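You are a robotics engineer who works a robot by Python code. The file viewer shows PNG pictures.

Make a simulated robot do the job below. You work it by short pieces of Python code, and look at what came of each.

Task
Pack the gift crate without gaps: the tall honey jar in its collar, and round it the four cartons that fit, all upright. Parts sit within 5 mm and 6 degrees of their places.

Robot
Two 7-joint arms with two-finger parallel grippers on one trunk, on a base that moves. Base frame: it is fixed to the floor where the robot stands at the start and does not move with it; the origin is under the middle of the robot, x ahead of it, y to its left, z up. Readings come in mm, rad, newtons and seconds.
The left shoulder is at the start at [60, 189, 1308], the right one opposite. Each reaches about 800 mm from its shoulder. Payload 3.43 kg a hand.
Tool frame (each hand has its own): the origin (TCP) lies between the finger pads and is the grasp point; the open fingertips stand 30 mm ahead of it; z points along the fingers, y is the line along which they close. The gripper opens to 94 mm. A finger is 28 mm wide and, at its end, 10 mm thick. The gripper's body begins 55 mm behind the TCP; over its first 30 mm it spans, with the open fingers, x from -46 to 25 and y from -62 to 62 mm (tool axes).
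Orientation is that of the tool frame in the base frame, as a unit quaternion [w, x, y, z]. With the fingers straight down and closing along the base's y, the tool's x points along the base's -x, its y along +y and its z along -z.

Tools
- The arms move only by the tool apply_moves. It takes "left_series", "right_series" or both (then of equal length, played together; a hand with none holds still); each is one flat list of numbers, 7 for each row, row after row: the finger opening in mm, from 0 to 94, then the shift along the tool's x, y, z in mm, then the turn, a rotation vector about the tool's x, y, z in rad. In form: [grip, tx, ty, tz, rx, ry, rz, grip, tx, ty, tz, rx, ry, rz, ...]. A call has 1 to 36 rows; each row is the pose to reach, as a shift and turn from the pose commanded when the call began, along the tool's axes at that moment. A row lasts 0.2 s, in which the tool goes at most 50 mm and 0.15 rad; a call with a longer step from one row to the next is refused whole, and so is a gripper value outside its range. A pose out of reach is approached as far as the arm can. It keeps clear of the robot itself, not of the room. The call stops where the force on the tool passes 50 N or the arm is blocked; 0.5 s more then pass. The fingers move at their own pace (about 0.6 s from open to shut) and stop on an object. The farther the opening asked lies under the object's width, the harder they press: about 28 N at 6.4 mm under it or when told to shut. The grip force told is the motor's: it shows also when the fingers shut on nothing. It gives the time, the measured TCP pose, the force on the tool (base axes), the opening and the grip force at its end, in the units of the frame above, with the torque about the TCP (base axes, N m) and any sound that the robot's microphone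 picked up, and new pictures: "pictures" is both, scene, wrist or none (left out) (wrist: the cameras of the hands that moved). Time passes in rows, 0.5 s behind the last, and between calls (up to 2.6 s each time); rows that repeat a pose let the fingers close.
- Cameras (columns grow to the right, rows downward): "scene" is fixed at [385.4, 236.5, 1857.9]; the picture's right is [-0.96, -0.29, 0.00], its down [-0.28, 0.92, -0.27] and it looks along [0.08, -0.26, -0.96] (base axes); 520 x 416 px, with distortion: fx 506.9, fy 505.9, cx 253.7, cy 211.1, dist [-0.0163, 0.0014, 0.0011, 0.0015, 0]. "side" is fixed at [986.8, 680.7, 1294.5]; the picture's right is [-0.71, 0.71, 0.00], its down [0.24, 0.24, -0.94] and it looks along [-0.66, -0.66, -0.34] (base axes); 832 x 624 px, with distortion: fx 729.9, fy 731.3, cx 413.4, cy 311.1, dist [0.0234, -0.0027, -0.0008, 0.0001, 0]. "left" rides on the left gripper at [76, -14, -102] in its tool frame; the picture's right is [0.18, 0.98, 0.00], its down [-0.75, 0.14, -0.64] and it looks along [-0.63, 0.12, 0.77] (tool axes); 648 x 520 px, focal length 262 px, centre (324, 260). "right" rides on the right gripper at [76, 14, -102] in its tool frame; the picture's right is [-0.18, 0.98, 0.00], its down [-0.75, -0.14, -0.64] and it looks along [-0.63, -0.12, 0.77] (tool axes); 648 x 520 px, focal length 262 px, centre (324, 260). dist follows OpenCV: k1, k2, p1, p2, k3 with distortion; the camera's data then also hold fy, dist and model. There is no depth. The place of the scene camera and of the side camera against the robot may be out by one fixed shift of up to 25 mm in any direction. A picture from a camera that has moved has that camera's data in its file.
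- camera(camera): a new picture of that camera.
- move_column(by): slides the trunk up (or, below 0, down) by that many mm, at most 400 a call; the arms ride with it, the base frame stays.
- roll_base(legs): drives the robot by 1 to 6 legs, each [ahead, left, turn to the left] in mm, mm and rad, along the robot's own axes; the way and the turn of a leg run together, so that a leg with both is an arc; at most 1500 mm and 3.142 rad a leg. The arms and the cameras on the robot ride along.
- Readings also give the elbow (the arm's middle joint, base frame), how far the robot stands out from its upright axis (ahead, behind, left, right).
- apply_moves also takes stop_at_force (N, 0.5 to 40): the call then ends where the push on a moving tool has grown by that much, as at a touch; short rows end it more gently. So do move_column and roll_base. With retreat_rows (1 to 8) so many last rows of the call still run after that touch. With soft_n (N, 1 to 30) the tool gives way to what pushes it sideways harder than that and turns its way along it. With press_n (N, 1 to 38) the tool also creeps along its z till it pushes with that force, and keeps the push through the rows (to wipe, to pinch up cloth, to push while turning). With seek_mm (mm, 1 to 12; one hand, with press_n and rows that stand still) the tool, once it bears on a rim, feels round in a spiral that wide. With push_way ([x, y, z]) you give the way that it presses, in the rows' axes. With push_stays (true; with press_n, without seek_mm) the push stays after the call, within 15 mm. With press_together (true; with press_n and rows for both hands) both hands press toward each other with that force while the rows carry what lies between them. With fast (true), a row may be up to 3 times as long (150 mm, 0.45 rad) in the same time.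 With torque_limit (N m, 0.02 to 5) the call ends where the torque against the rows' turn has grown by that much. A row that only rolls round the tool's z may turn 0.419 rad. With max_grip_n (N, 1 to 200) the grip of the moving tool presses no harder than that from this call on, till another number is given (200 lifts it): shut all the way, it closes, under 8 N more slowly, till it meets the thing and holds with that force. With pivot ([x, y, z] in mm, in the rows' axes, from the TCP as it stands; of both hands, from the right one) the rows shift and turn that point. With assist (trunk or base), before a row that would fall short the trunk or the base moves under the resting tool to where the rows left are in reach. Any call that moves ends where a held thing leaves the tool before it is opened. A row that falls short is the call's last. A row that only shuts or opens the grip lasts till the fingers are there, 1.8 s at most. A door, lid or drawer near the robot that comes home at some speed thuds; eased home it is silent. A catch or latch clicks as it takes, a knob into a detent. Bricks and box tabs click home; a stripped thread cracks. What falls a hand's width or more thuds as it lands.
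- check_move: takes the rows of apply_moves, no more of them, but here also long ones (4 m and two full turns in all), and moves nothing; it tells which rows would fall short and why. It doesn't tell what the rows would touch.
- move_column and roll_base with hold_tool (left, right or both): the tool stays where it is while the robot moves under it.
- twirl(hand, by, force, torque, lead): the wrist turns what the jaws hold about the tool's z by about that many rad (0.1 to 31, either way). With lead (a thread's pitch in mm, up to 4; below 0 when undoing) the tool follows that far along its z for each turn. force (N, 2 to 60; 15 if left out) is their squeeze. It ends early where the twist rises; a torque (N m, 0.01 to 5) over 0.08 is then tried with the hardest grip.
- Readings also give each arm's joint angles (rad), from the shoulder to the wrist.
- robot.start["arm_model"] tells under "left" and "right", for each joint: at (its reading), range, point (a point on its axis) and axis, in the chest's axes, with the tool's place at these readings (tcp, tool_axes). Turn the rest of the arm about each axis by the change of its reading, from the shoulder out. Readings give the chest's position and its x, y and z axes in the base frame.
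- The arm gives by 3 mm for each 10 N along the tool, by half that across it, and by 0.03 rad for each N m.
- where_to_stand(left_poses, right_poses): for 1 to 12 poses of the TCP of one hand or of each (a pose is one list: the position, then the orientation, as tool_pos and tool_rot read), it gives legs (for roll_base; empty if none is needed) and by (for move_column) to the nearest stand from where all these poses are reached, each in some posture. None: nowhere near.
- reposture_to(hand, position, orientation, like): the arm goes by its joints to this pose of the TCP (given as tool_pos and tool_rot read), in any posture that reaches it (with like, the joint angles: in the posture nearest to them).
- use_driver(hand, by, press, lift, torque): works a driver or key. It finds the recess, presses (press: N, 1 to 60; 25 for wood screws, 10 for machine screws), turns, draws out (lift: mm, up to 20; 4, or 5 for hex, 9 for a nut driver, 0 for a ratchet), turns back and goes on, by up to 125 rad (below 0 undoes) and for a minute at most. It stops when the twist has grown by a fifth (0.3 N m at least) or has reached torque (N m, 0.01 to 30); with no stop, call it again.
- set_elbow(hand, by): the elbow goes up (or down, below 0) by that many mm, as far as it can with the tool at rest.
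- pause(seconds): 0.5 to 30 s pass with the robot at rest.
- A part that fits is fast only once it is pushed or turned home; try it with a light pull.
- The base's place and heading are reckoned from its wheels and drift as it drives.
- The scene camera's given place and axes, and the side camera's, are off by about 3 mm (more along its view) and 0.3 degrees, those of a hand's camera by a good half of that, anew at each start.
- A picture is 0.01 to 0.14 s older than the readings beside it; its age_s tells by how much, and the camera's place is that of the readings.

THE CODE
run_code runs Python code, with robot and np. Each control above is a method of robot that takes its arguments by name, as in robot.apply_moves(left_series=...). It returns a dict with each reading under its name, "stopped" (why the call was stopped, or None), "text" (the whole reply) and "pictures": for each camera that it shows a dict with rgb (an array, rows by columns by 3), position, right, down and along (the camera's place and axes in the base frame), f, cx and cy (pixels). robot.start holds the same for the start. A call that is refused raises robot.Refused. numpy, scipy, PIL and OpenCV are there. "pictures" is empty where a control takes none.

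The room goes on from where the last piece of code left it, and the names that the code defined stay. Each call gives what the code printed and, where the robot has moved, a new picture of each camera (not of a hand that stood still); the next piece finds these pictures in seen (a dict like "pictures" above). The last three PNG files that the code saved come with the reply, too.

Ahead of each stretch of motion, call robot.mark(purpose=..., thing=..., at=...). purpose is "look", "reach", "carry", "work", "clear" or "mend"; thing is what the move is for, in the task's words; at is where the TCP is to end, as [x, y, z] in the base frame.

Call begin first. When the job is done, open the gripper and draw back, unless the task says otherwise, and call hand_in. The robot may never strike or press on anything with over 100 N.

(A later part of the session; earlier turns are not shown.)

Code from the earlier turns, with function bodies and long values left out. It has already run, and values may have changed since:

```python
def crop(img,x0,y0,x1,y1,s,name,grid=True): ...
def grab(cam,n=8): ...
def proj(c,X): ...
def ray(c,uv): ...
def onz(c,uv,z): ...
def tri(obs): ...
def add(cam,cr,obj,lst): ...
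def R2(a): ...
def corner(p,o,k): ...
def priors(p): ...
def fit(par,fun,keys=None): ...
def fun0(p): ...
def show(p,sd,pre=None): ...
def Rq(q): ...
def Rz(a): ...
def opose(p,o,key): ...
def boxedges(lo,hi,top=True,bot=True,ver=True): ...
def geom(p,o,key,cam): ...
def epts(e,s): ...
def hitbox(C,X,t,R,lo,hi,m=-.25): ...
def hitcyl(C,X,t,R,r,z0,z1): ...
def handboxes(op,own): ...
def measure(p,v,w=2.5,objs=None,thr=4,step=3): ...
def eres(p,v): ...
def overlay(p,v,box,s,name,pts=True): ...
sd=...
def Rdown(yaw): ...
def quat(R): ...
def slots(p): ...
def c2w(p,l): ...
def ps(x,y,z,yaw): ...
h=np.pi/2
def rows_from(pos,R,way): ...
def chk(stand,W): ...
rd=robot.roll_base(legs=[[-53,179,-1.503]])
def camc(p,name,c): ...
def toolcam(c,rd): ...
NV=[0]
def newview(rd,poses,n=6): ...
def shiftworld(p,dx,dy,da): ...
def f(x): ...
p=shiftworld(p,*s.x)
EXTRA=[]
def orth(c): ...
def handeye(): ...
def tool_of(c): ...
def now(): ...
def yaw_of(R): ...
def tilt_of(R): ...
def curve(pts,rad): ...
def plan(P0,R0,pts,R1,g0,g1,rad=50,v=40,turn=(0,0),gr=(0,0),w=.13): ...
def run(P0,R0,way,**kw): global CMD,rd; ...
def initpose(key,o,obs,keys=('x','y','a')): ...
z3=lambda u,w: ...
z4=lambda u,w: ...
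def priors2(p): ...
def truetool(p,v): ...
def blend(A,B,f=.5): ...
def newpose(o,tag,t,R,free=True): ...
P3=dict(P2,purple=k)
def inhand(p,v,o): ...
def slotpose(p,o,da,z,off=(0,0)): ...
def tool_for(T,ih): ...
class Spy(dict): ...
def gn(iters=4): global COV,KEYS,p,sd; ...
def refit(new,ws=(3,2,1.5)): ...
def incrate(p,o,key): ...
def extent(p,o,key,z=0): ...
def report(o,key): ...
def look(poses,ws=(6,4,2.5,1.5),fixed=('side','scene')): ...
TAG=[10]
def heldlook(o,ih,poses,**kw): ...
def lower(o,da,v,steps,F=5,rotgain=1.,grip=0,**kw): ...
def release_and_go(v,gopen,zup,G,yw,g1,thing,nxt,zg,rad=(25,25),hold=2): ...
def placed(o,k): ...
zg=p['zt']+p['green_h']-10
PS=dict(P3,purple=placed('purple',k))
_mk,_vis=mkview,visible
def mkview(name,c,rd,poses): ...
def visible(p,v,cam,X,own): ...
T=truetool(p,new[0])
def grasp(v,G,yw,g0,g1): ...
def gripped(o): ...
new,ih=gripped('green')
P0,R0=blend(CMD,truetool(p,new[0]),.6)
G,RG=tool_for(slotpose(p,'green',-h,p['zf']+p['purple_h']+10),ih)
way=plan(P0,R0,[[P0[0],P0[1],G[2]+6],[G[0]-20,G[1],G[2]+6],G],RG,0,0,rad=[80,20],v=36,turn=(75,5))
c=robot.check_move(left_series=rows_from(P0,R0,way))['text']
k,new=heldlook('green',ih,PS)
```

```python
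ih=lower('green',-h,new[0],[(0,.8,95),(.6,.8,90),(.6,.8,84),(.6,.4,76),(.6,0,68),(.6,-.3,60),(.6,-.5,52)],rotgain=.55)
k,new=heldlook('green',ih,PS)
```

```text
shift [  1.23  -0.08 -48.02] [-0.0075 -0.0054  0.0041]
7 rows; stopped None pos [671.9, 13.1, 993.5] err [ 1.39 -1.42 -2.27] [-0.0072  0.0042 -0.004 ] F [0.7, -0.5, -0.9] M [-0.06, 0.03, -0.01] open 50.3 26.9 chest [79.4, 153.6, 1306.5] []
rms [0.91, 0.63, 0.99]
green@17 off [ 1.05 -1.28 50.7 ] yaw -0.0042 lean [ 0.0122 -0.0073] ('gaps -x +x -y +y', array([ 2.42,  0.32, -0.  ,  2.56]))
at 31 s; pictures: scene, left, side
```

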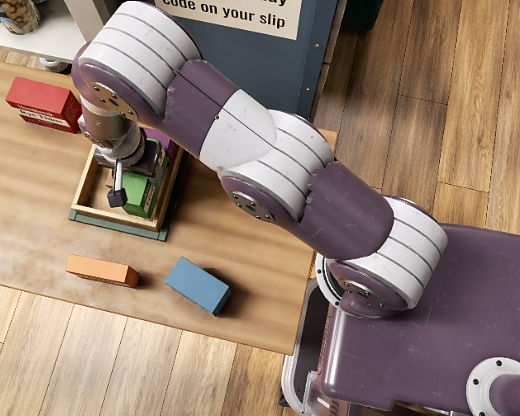

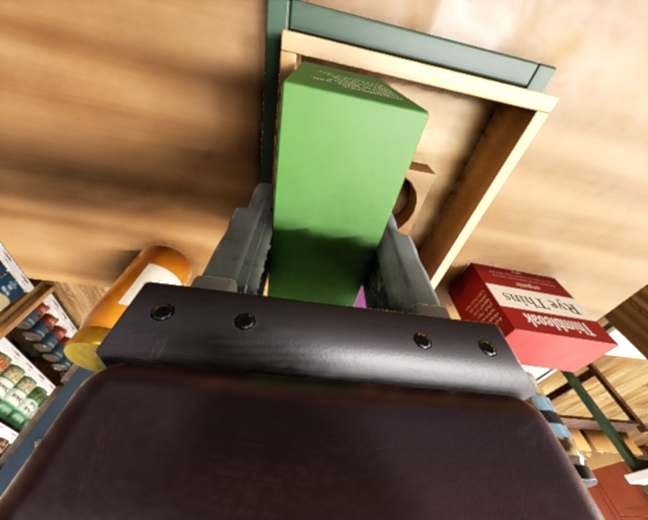

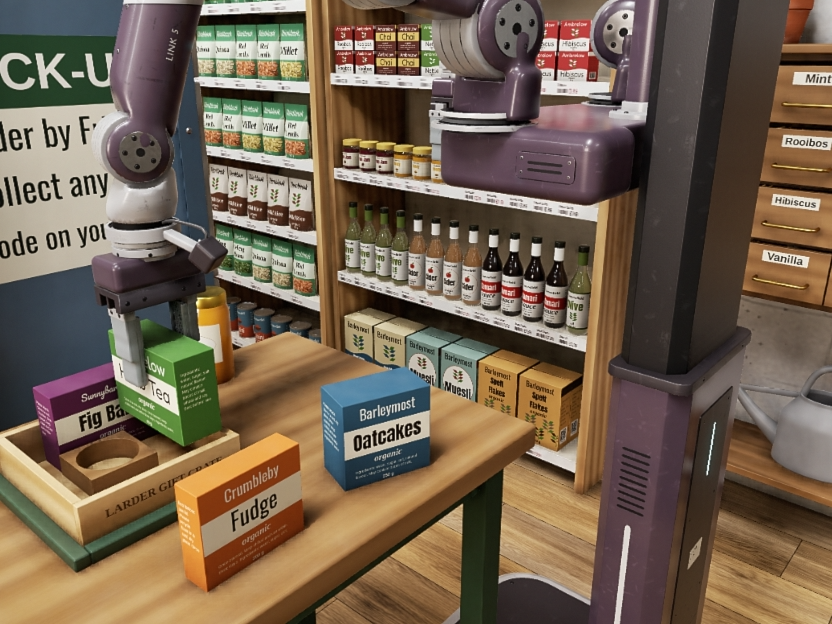

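```python
ih=lower('green',-h,new[0],[(.8,-1,46),(.6,-.8,41),(.1,-.4,36),(-.1,-.2,32),(-.1,-.2,29)],rotgain=.6)
k,new=heldlook('green',ih,PS)
```

```text
shift [ -1.87   1.32 -21.7 ] [-0.0038 -0.0076  0.0025]
5 rows; stopped None pos [668.9, 13.9, 971.8] err [ 0.17 -0.46 -1.19] [-0.0085 -0.0016  0.0065] F [0.3, -0.2, -0.9] M [0.01, 0.02, -0.01] open 50.3 27.0 chest [79.4, 153.7, 1306.5] []
rms [0.92, 0.61, 1.04]
green@18 off [-0.34 -0.41 30.09] yaw 0.0051 lean [ 0.0074 -0.0001] ('gaps -x +x -y +y', array([1.06, 1.73, 0.81, 1.63]))
at 33 s; pictures: scene, left, side
```

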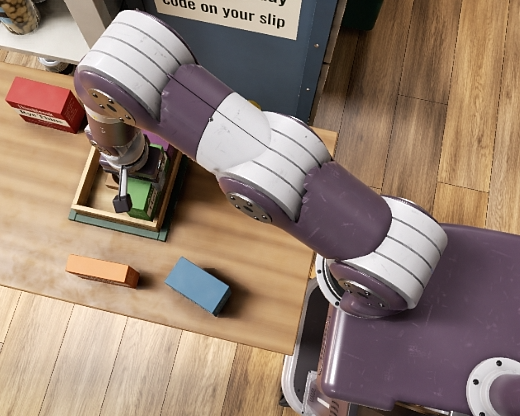

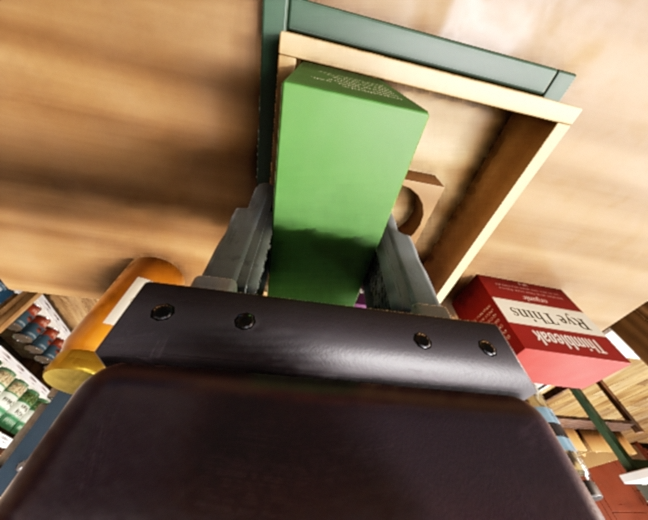

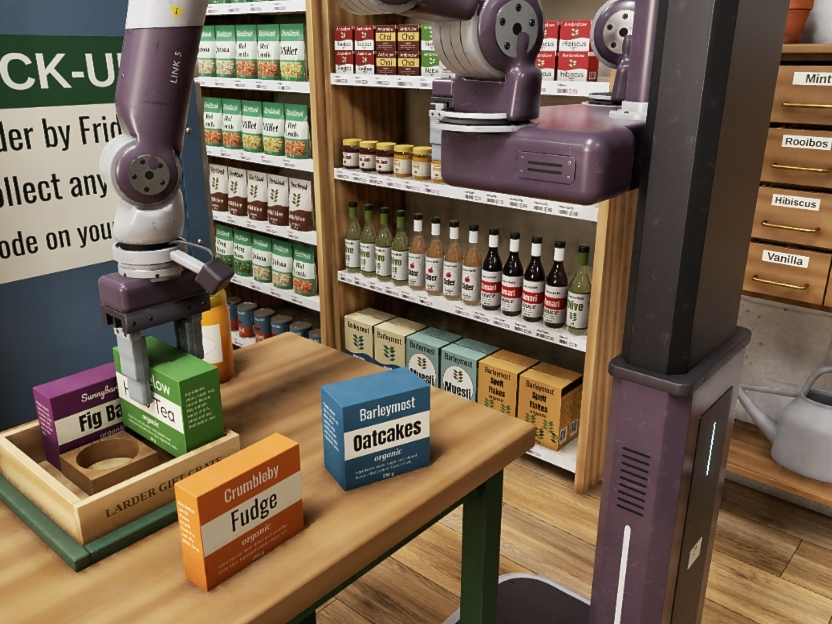

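```python
ih=lower('green',-h,new[0],[(-.4,-.2,z) for z in(25,20,15,10,5,2,0,-1.0)],rotgain=0.2)
k,new=heldlook('green',ih,PS)
```

```text
shift [ -0.2    0.2  -31.08] [ 0.0001 -0.0015 -0.001 ]
8 rows; stopped None pos [669.2, 16.0, 942.3] err [0.46 0.25 1.61] [-0.0052  0.0041  0.0004] F [0.9, 0.1, 2.6] M [0.16, -0.01, -0.02] open 50.3 27.0 chest [79.3, 153.6, 1306.6] []
rms [0.89, 0.6, 1.04]
green@19 off [ 0.31  0.14 -0.19] yaw 0.0081 lean [ 0.0003 -0.0029] ('gaps -x +x -y +y', array([1.56, 0.94, 1.29, 1.01]))
at 35 s; pictures: scene, left, side
```

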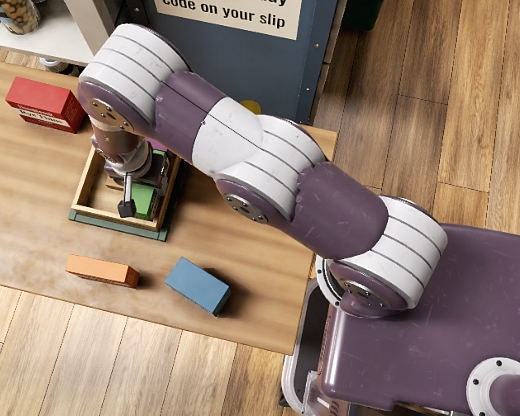

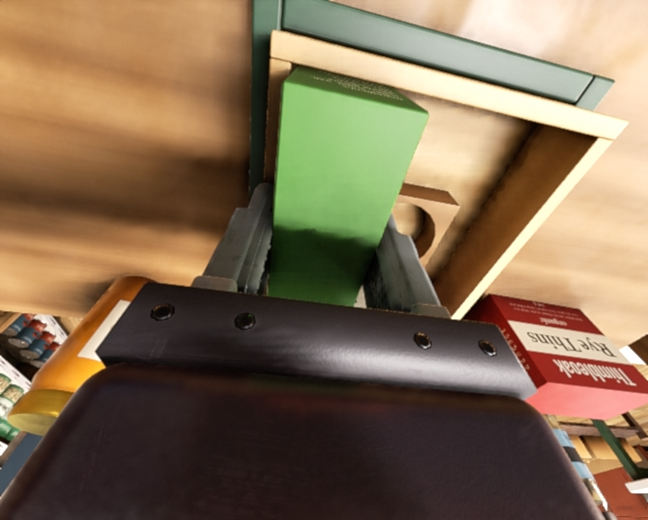

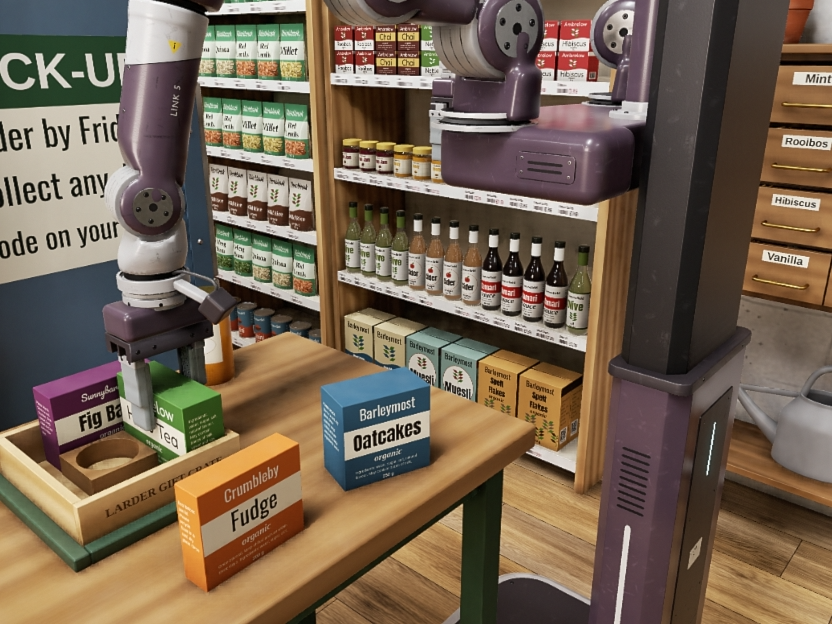

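```python
zg=p['zt']+p['blue_h']-12
release_and_go(new[0],66,1022,[p['blue_x'],p['blue_y'],994],p['blue_a'],80,'Herb Tea carton','Oatcakes carton',zg)
PS=dict(PS,green=placed('green',k))
```

```text
1 rows; stopped None pos [668.1, 13.8, 940.7] err [-1.33  0.41 -1.21] [-0.0079  0.     -0.0011] F [-0.2, 1.1, -0.7] M [-0.02, 0.04, 0.0] open 66.3 0.0 chest [79.4, 153.7, 1306.5] []
every row is in reach
16 rows; stopped None pos [511.7, 172.3, 993.5] err [-0.18  1.52 -0.67] [-0.0042  0.0025 -0.008 ] F [-0.4, -0.4, 0.1] M [0.03, 0.04, 0.0] open 80.5 0.0 chest [78.8, 154.2, 1307.2] []
at 40 s; pictures: scene, left, side
```

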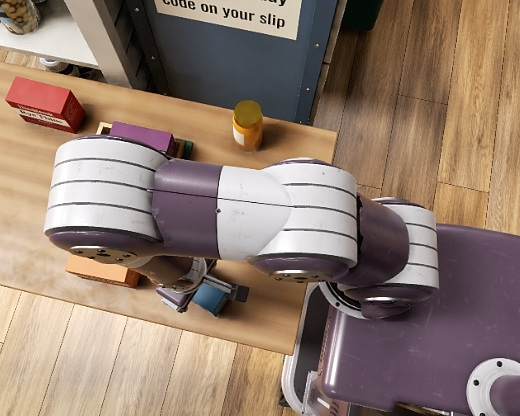

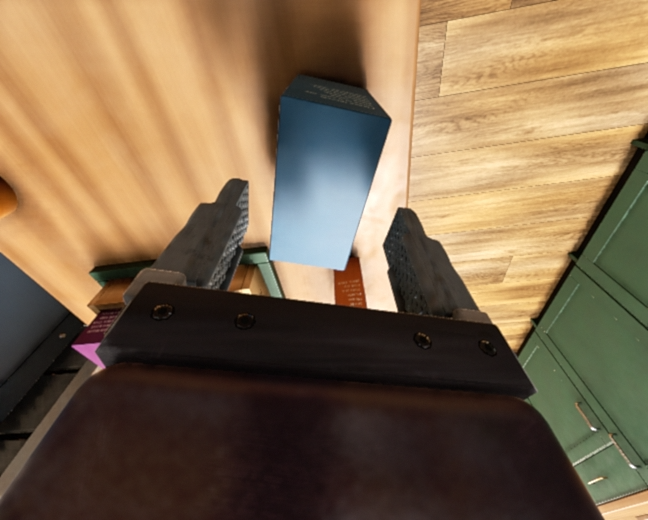

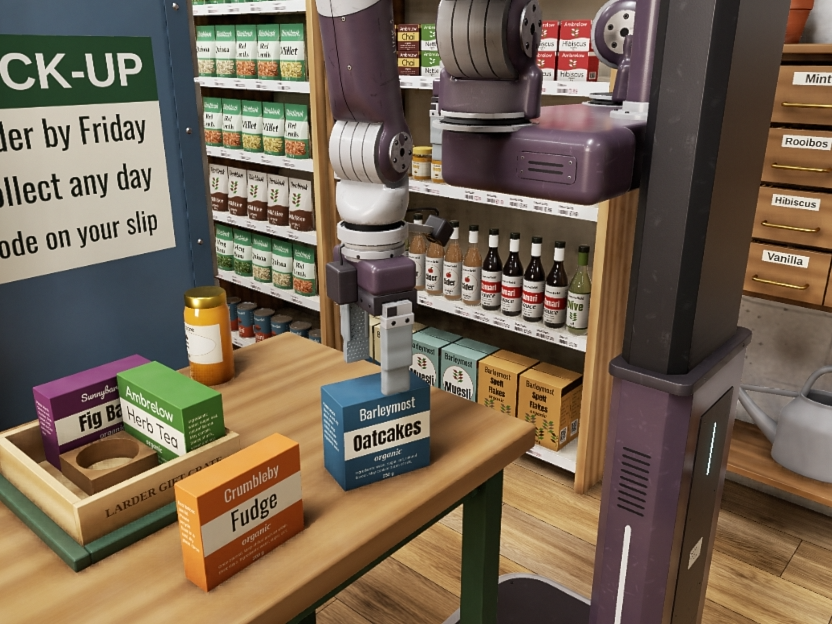

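```python
new=look(PS,fixed=('side',));report('purple',PS['purple']);report('green',PS['green'])
T=truetool(p,new[0]);print(T[0],yaw_of(T[1]),tilt_of(T[1]));show(p,sd,('blue','z','left',f'v{NV[0]}'))
assert np.sqrt((eres(p,new[0])**2).mean())<1.5
grasp(new[0],np.array([p['blue_x'],p['blue_y'],p['zt']+p['blue_h']-12]),p['blue_a'],80,72)
```

```text
rms [0.59, 0.57]
purple@14 off [ 0.04 -0.06  0.  ] yaw 0.0134 lean [0. 0.] ('gaps -x +x -y +y', array([1.16, 1.07, 0.67, 0.78]))
green@20 off [-0.06 -0.6   0.  ] yaw 0.0069 lean [0. 0.] ('gaps -x +x -y +y', array([1.24, 1.37, 0.57, 1.77]))
[512.64181214 172.78274761 992.35890608] -0.25955639654231405 [-0.00436863  0.00162007]
zt=850.2±1.2; zf=858.3±1.2; zc=881.9±1.1; zr=902.6±1.1; blue_x=512.3±0.38; blue_y=171.2±0.4; blue_a=-0.2543±0.0012; blue_lx=103.0±0.12; blue_ly=55.7±0.081; blue_h=98.7±0.12; left0=0.9±0.31; left1=0.0051±0.71; left2=1.0±0.89; left3=-0.0012±0.00062; left4=0.0015±0.00068; left5=-0.0008±0.00077; v14_0=-0.0381±0.37; v14_1=-0.3666±0.36; v14_2=1.1±0.3; v14_3=-0.0009±0.0012; v14_4=0.0014±0.00078; v14_5=-0.0018±0.00093
7 rows; stopped None pos [512.4, 170.6, 938.5] err [-0.37 -0.9   1.75] [-0.0022  0.0004 -0.0004] F [0.6, 0.9, 0.7] M [0.02, 0.03, 0.0] open 59.7 28.2 chest [78.8, 154.3, 1307.2] []
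at 42 s; pictures: scene, left, side
```

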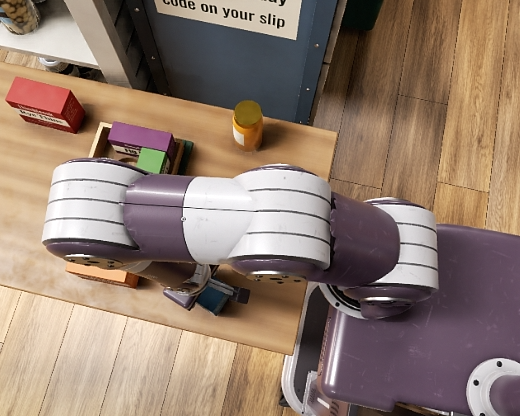

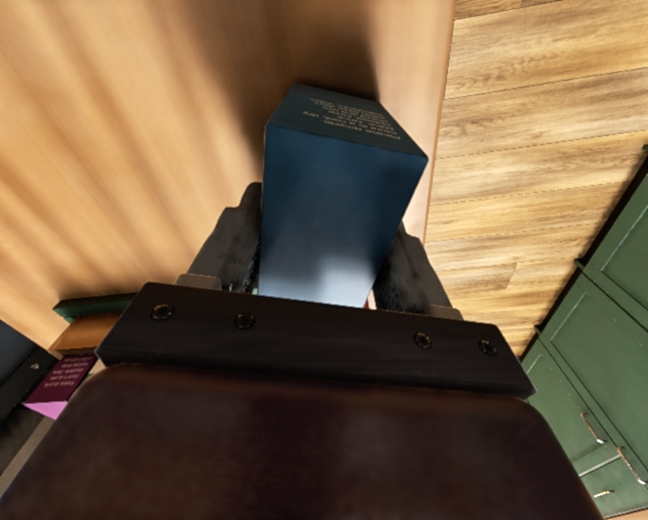

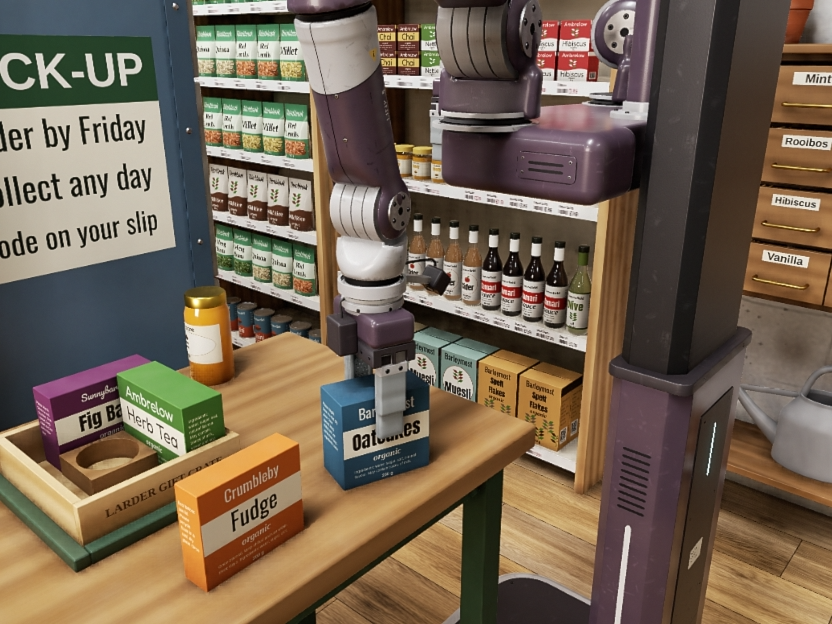

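```python
def gripped(o,fixed=('side',)):
    TAG[0]+=1;k=newpose(o,TAG[0],*opose(p,o,PS[o]),free=True)
    if o=='jar':del p[k+'_a']
    EXTRA.append(lambda p,k=k:[(p[k+'_z']-p['zt'])/.2,p[k+'_rx']/.004,p[k+'_ry']/.004])
    new=look(dict(PS,**{o:k}),fixed=fixed);ih=inhand(p,new[0],o);print('in hand',ih[0].round(2),ih[1].round(4).tolist());return new,ih
new,ih=gripped('blue');assert np.linalg.norm(ih[0]-[0,0,88])<4
P0,R0=blend(CMD,truetool(p,new[0]),.6)
G,RG=tool_for(slotpose(p,'blue',0,p['zf']+p['green_h']+10),ih);print(G,yaw_of(RG))
way=plan(P0,R0,[[P0[0],P0[1],G[2]+12],[G[0]-8,G[1]+4,G[2]+12],G],RG,0,0,rad=[55,20],v=36,turn=(60,25))
c=robot.check_move(left_series=rows_from(P0,R0,way))['text'];print(c);assert c.startswith('every row')
robot.mark(purpose='carry',thing='Oatcakes carton',at=[float(G[0]),float(G[1]),946.])
run(P0,R0,way)
k,new=heldlook('blue',ih,PS)
overlay(p,new[0],(150,0,648,320),3,'a.png');overlay(p,new[1],(0,250,300,580),4,'b.png')
```

```text
rms [0.56, 0.57]
in hand [ 0.19  0.14 88.44] [[-1.0, -0.0035, -0.0019], [-0.0035, 1.0, 0.0023], [0.0019, 0.0024, -1.0]]
[ 744.8613608    55.95264149 1049.51402516] 0.07518199848950406
every row is in reach
14 rows; stopped None pos [531.2, 159.8, 1050.9] err [-212.47  104.19    0.82] [-0.0009  0.0036 -0.2579] F [0.0, 0.1, -2.3] M [0.0, 0.02, 0.0] open 59.7 28.0 chest [78.5, 154.6, 1307.9] []
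code20:30: RuntimeWarning: Mean of empty slice.
  print('rms',[round(float(np.sqrt((eres(p,v)**2).mean())),2) for v in new])
numpy/_core/_methods.py:144: RuntimeWarning: invalid value encountered in scalar divide
  ret = ret.dtype.type(ret / rcount)
rms [0.78, 0.59, nan]
blue@22 off [-205.75  119.04  105.63] yaw -0.2626 lean [ 0.0018 -0.0089] ('gaps -x +x -y +y', array([-209.87,  201.64,  107.93, -130.16]))
at 44 s; pictures: scene, left, side, a.png, b.png
```

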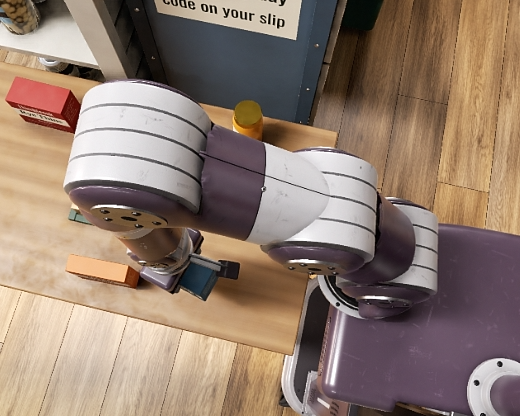

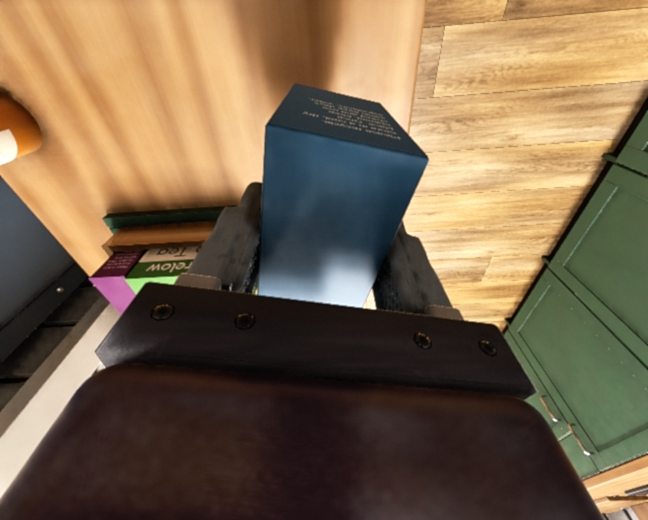

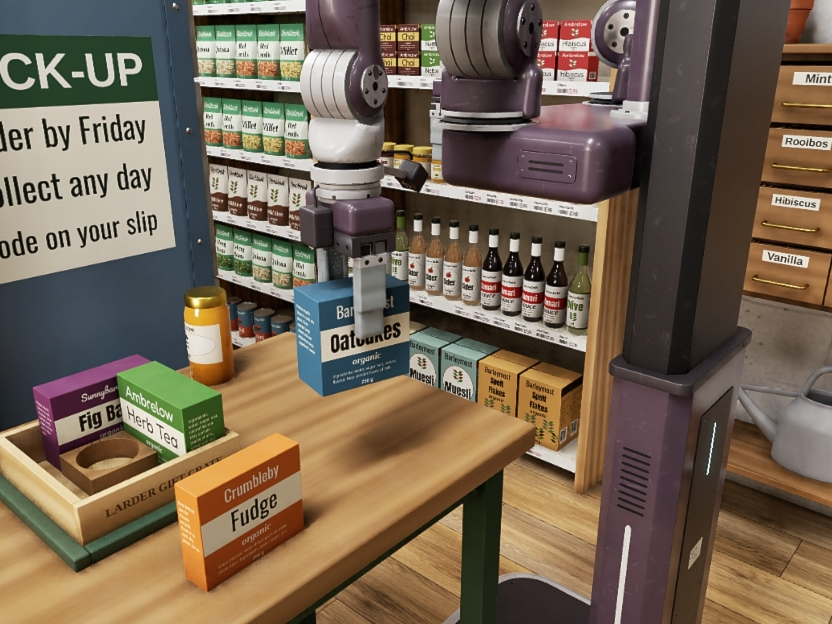

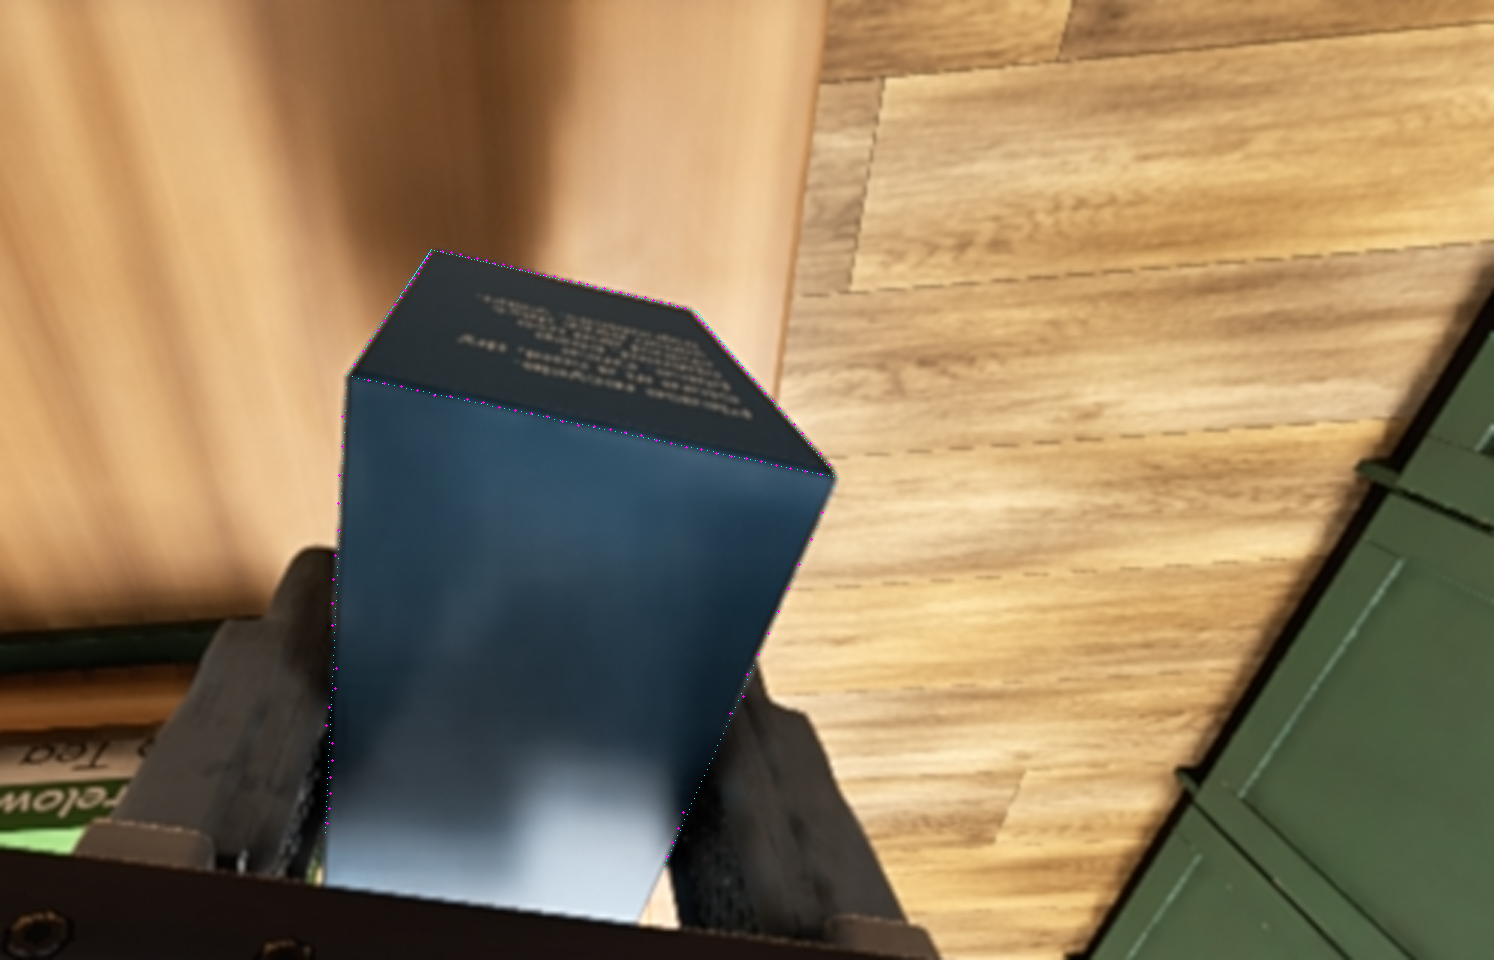

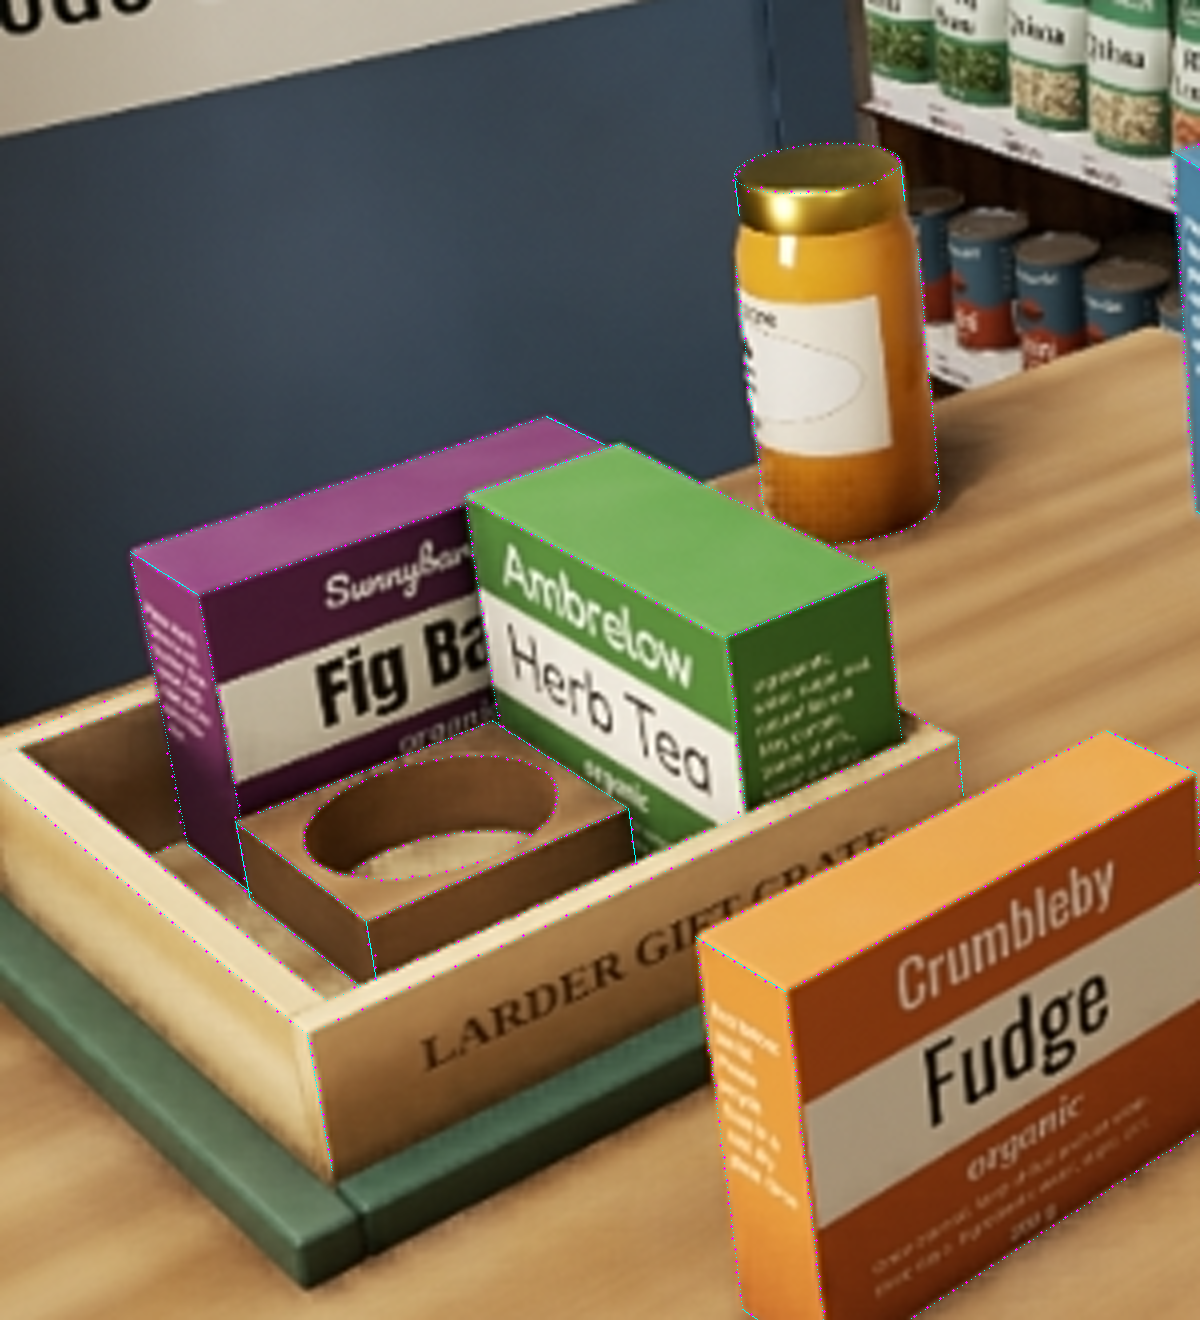

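```python
print(rd['text']);print([w[1].round() for w in way]);print(now()[0],inhand(p,new[0],'blue')[0])
```

```text
time: 44.4
left_tool_pos: [531.2, 159.8, 1050.9]
left_tool_rot: [-0.001, 0.092, 0.996, -0.001]
left_wrist_force: [0.0, 0.1, -2.3]
left_moment: [0.0, 0.02, 0.0]
left_opening: 59.7
left_finger_force: 28.0
left_joint angles: [1.674, 0.609, 0.171, 2.349, 0.017, 0.012, -0.389]
left_elbow: [491.8, 152.0, 1525.3]
left hand out of reach, approached as far as the arm can: row 6 (row 6: the arm can't take that pose from this posture; short by 26.0 mm and 0.035 rad)
right_tool_pos: [-7.5, -183.6, 1133.6]
right_tool_rot: [-0.002, 0.676, 0.737, 0.0]
right_wrist_force: [0.3, 0.3, -0.7]
right_moment: [0.02, -0.02, 0.0]
right_opening: 93.9
right_finger_force: 0.1
right_joint angles: [-0.271, 0.192, 0.403, 2.168, -0.002, 0.382, 0.271]
right_elbow: [-54.0, -60.0, 1575.4]
left joints allow a turn about the tool's z of: [2.618, -6.109]
trunk travel left (down, up): [-880.0, 110.0]
robot x, y, heading: [77.8, 151.2, -1.489]
stands out: [380.0, 264.0, 506.0, 268.0]
chest position: [78.5, 154.6, 1307.9]
chest axes: [[0.0858, -0.9963, -0.0002], [0.9963, 0.0858, -0.0014], [0.0014, -0.0001, 1.0]]
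[array([512., 170., 944.]), array([512., 170., 960.]), array([512., 170., 988.]), array([ 513.,  170., 1021.]), array([ 527.,  163., 1050.]), array([ 554.,  150., 1061.]), array([ 584.,  135., 1062.]), array([ 614.,  120., 1062.]), array([ 644.,  106., 1062.]), array([ 674.,   91., 1062.]), array([ 703.,   76., 1062.]), array([ 728.,   64., 1061.]), array([ 742.,   58., 1054.]), array([ 745.,   56., 1050.])]
[ 532.39480555  160.14261017 1050.33414903] [ 0.34985433  0.51697235 88.18149448]
at 44 s; pictures: none, as the robot has not moved
```

```python
_run=run
def run(P0,R0,way,**kw):
    _run(P0,R0,way,**kw)
    known=('time','left_','right_','left joints allow','trunk travel','robot x','stands out','chest')
    ex=[l for l in rd['text'].split('\n') if not l.startswith(known)]
    if ex:print('!!',ex)
    return not ex
P0,R0=truetool(p,new[0]);ih=inhand(p,new[0],'blue')
G,RG=tool_for(slotpose(p,'blue',0,p['zf']+p['green_h']+10),ih);print(G,yaw_of(RG))
way=plan(P0,R0,[[P0[0]+45,P0[1]-22,G[2]+11],[G[0]-8,G[1]+4,G[2]+11],G],RG,0,0,rad=[30,20],v=28,turn=(0,25))
c=robot.check_move(left_series=rows_from(P0,R0,way))['text'];print(c);assert c.startswith('every row')
robot.mark(purpose='carry',thing='Oatcakes carton',at=[float(G[0]),float(G[1]),946.])
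if run(P0,R0,way):
    k,new=heldlook('blue',ih,PS)
    overlay(p,new[0],(150,0,648,320),3,'a.png');overlay(p,new[1],(0,250,300,580),4,'b.png')
print(rd['left_joint angles'])
```

```text
[ 744.90175916   56.07773759 1049.28975169] 0.07779050103971882
every row is in reach
12 rows; stopped None pos [746.5, 59.7, 1049.3] err [ 0.3   2.97 -0.01] [-0.011  -0.0013  0.0029] F [0.5, -0.3, -1.6] M [-0.01, -0.01, 0.04] open 59.7 27.9 chest [78.8, 153.7, 1307.8] []
rms [0.68, 0.66, 0.82]
blue@23 off [  1.02   0.27 103.16] yaw -0.0002 lean [-0.004   0.0107] ('gaps -x +x -y +y', array([2.33, 0.29, 1.63, 1.09]))
[1.382, 1.025, -0.061, 1.541, 0.021, 0.627, 0.166]
at 48 s; pictures: scene, left, side, a.png, b.png
```

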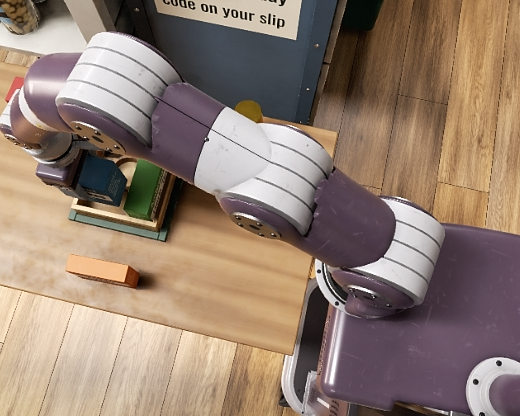

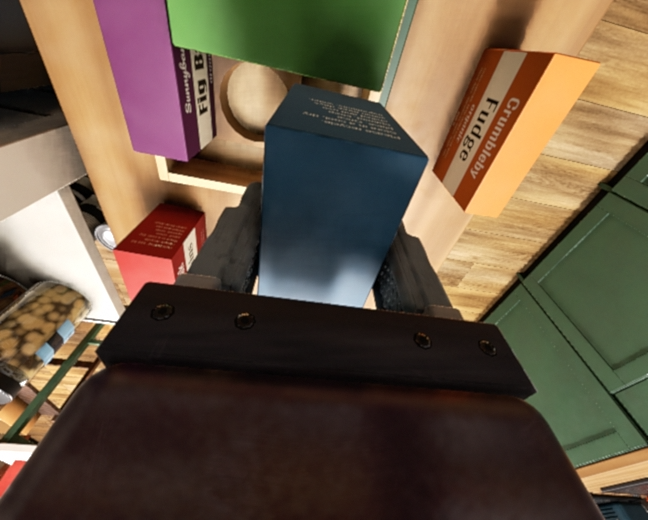

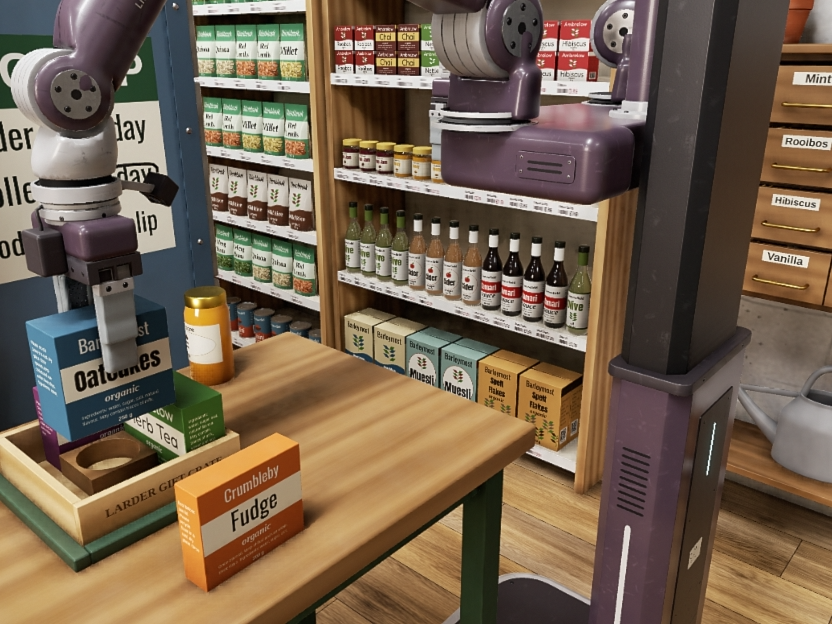

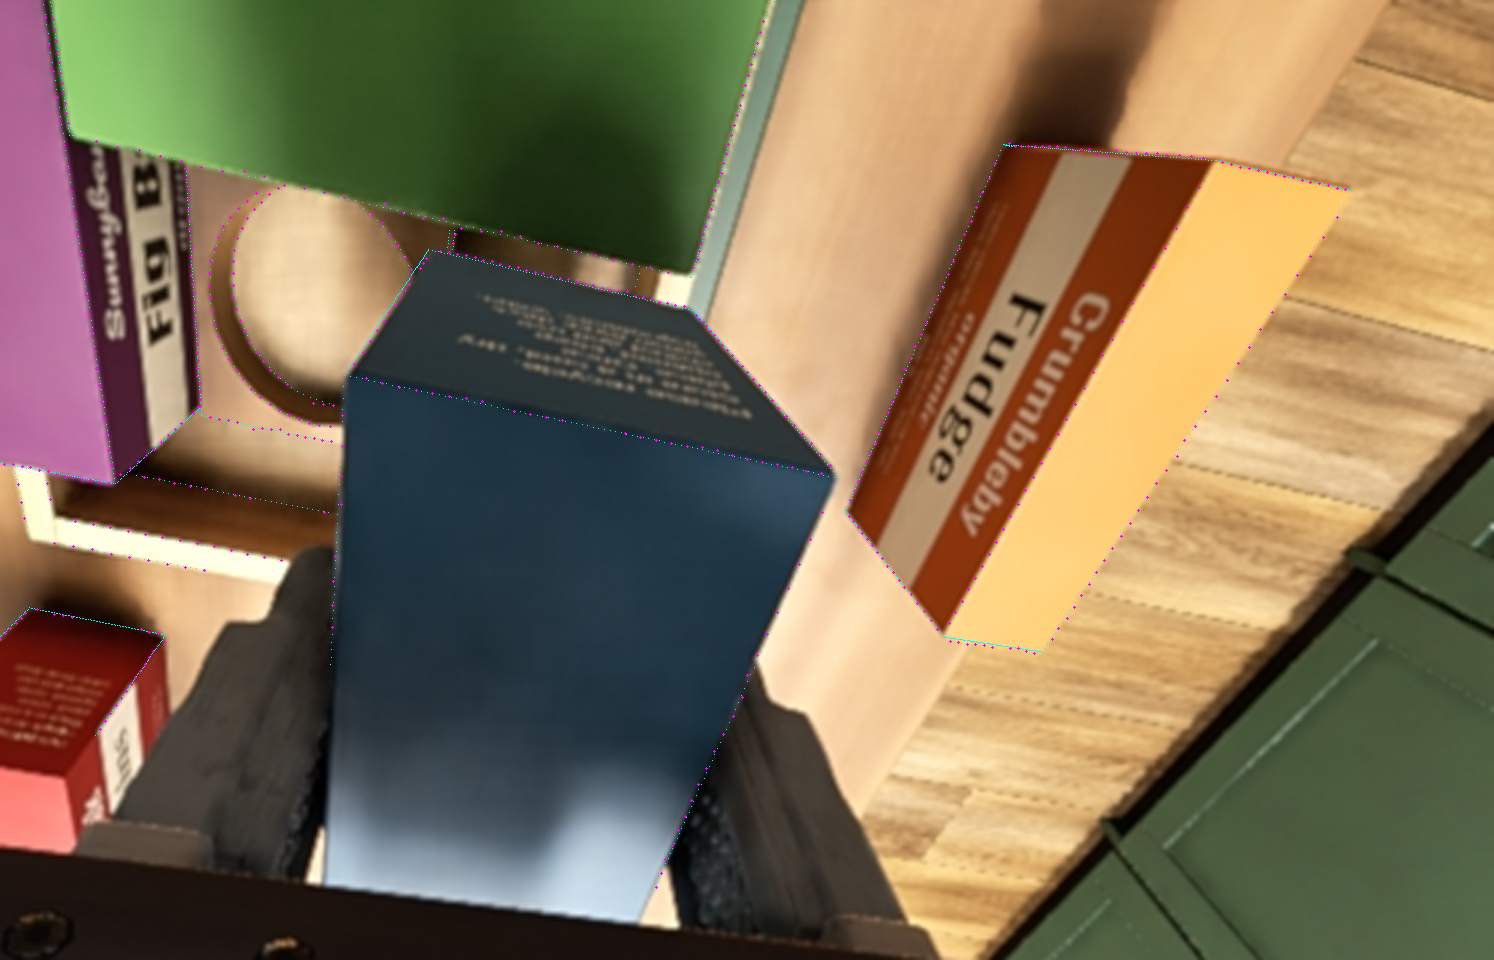

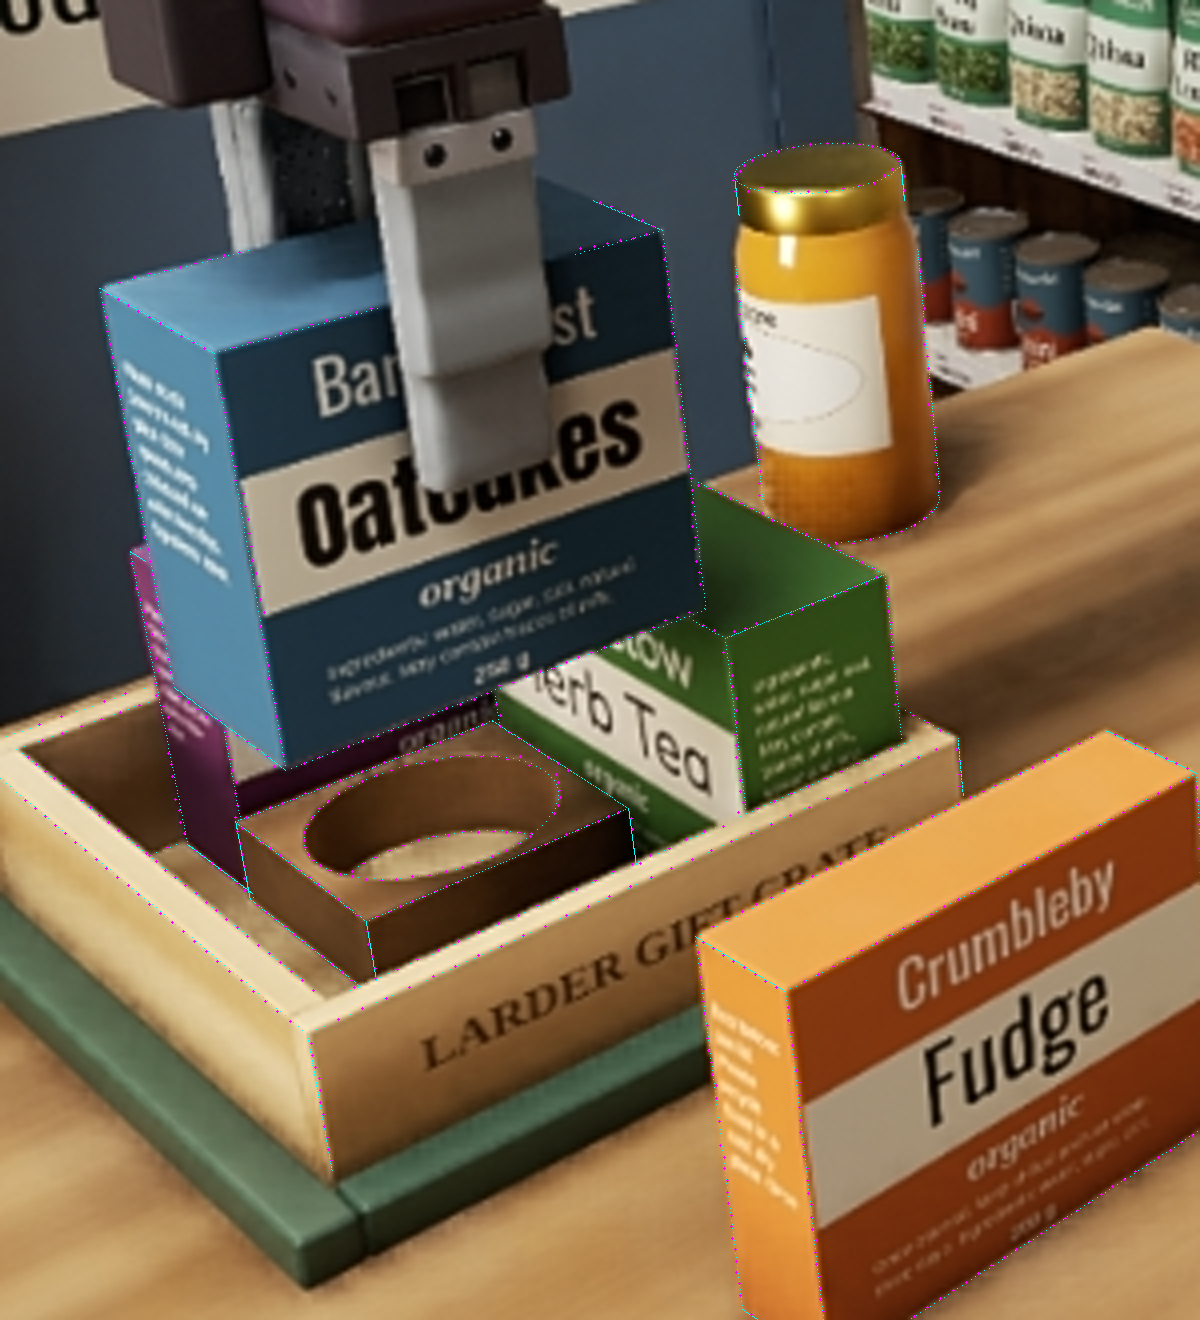

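```python
ih=lower('blue',0,new[0],[(.8,0,98),(.6,-.2,93),(.4,-.4,87),(0,-.6,78),(-.4,-.6,69),(-.6,-.6,60),(-.6,-.6,52)],rotgain=.6)
k,new=heldlook('blue',ih,PS)
```

```text
shift [ -1.31  -1.53 -51.16] [0.0063 0.0028 0.0001]
7 rows; stopped None pos [742.9, 58.4, 997.3] err [-0.97  0.16 -1.7 ] [-0.0001  0.0037  0.0032] F [-0.1, -0.3, -2.6] M [0.03, 0.01, 0.02] open 59.7 27.7 chest [78.9, 153.7, 1307.8] []
rms [1.03, 0.64, 0.87]
blue@24 off [-1.29  0.43 51.41] yaw 0.0006 lean [-0.0009  0.001 ] ('gaps -x +x -y +y', array([0.02, 2.59, 1.82, 0.96]))
at 50 s; pictures: scene, left, side
```

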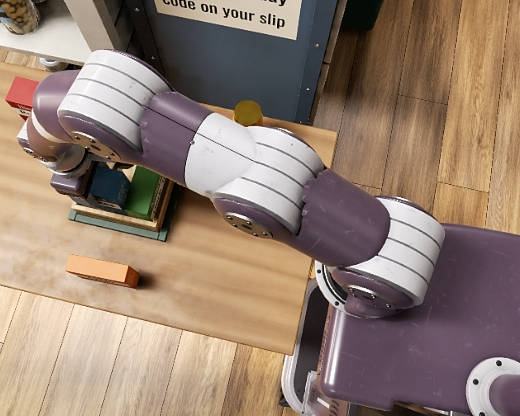

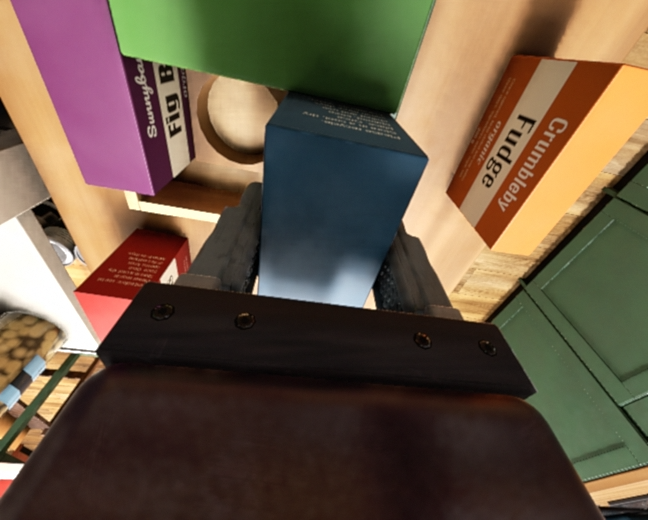

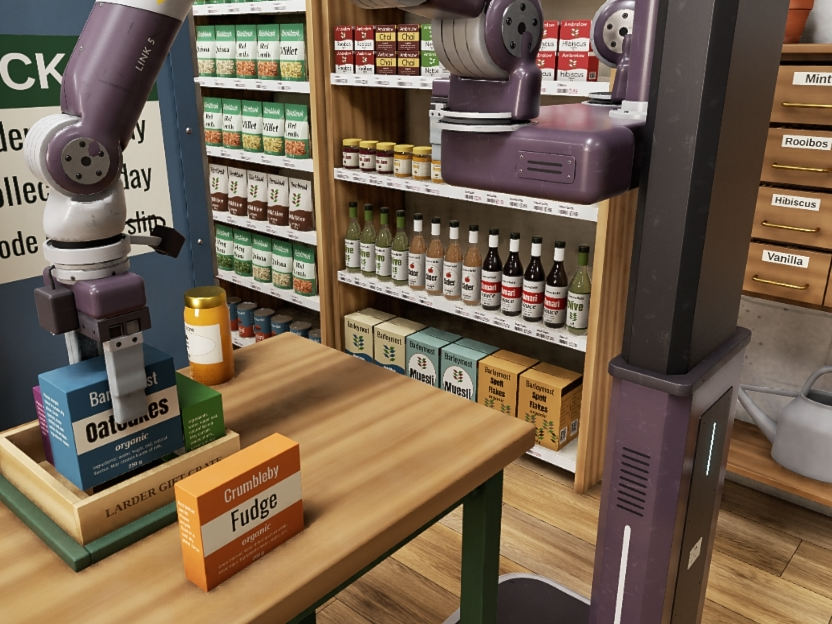

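```python
ih=lower('blue',0,new[0],[(-.8,0,47),(-.6,0,42),(-.4,0,36),(-.3,.1,30),(-.3,.2,25),(-.3,.2,20),(-.3,.3,15),(-.3,.4,10),(-.3,.4,5),(-.3,.4,2),(-.3,.4,0),(-.3,.4,-1)],rotgain=0.)
k,new=heldlook('blue',ih,PS)
```

```text
shift [ 9.900e-01  4.000e-02 -5.241e+01] [-0. -0. -0.]
12 rows; stopped None pos [744.4, 57.4, 945.3] err [0.47 0.84 1.59] [-0.0023  0.0008  0.0016] F [-0.5, -0.2, -1.8] M [-0.01, 0.0, 0.01] open 59.7 27.7 chest [78.7, 153.6, 1307.8] []
rms [0.68, 0.71, 0.79]
blue@25 off [ 0.04  0.98 -0.1 ] yaw -0.0019 lean [-0.0006  0.0011] ('gaps -x +x -y +y', array([1.31, 1.23, 2.34, 0.38]))
at 53 s; pictures: scene, left, side
```

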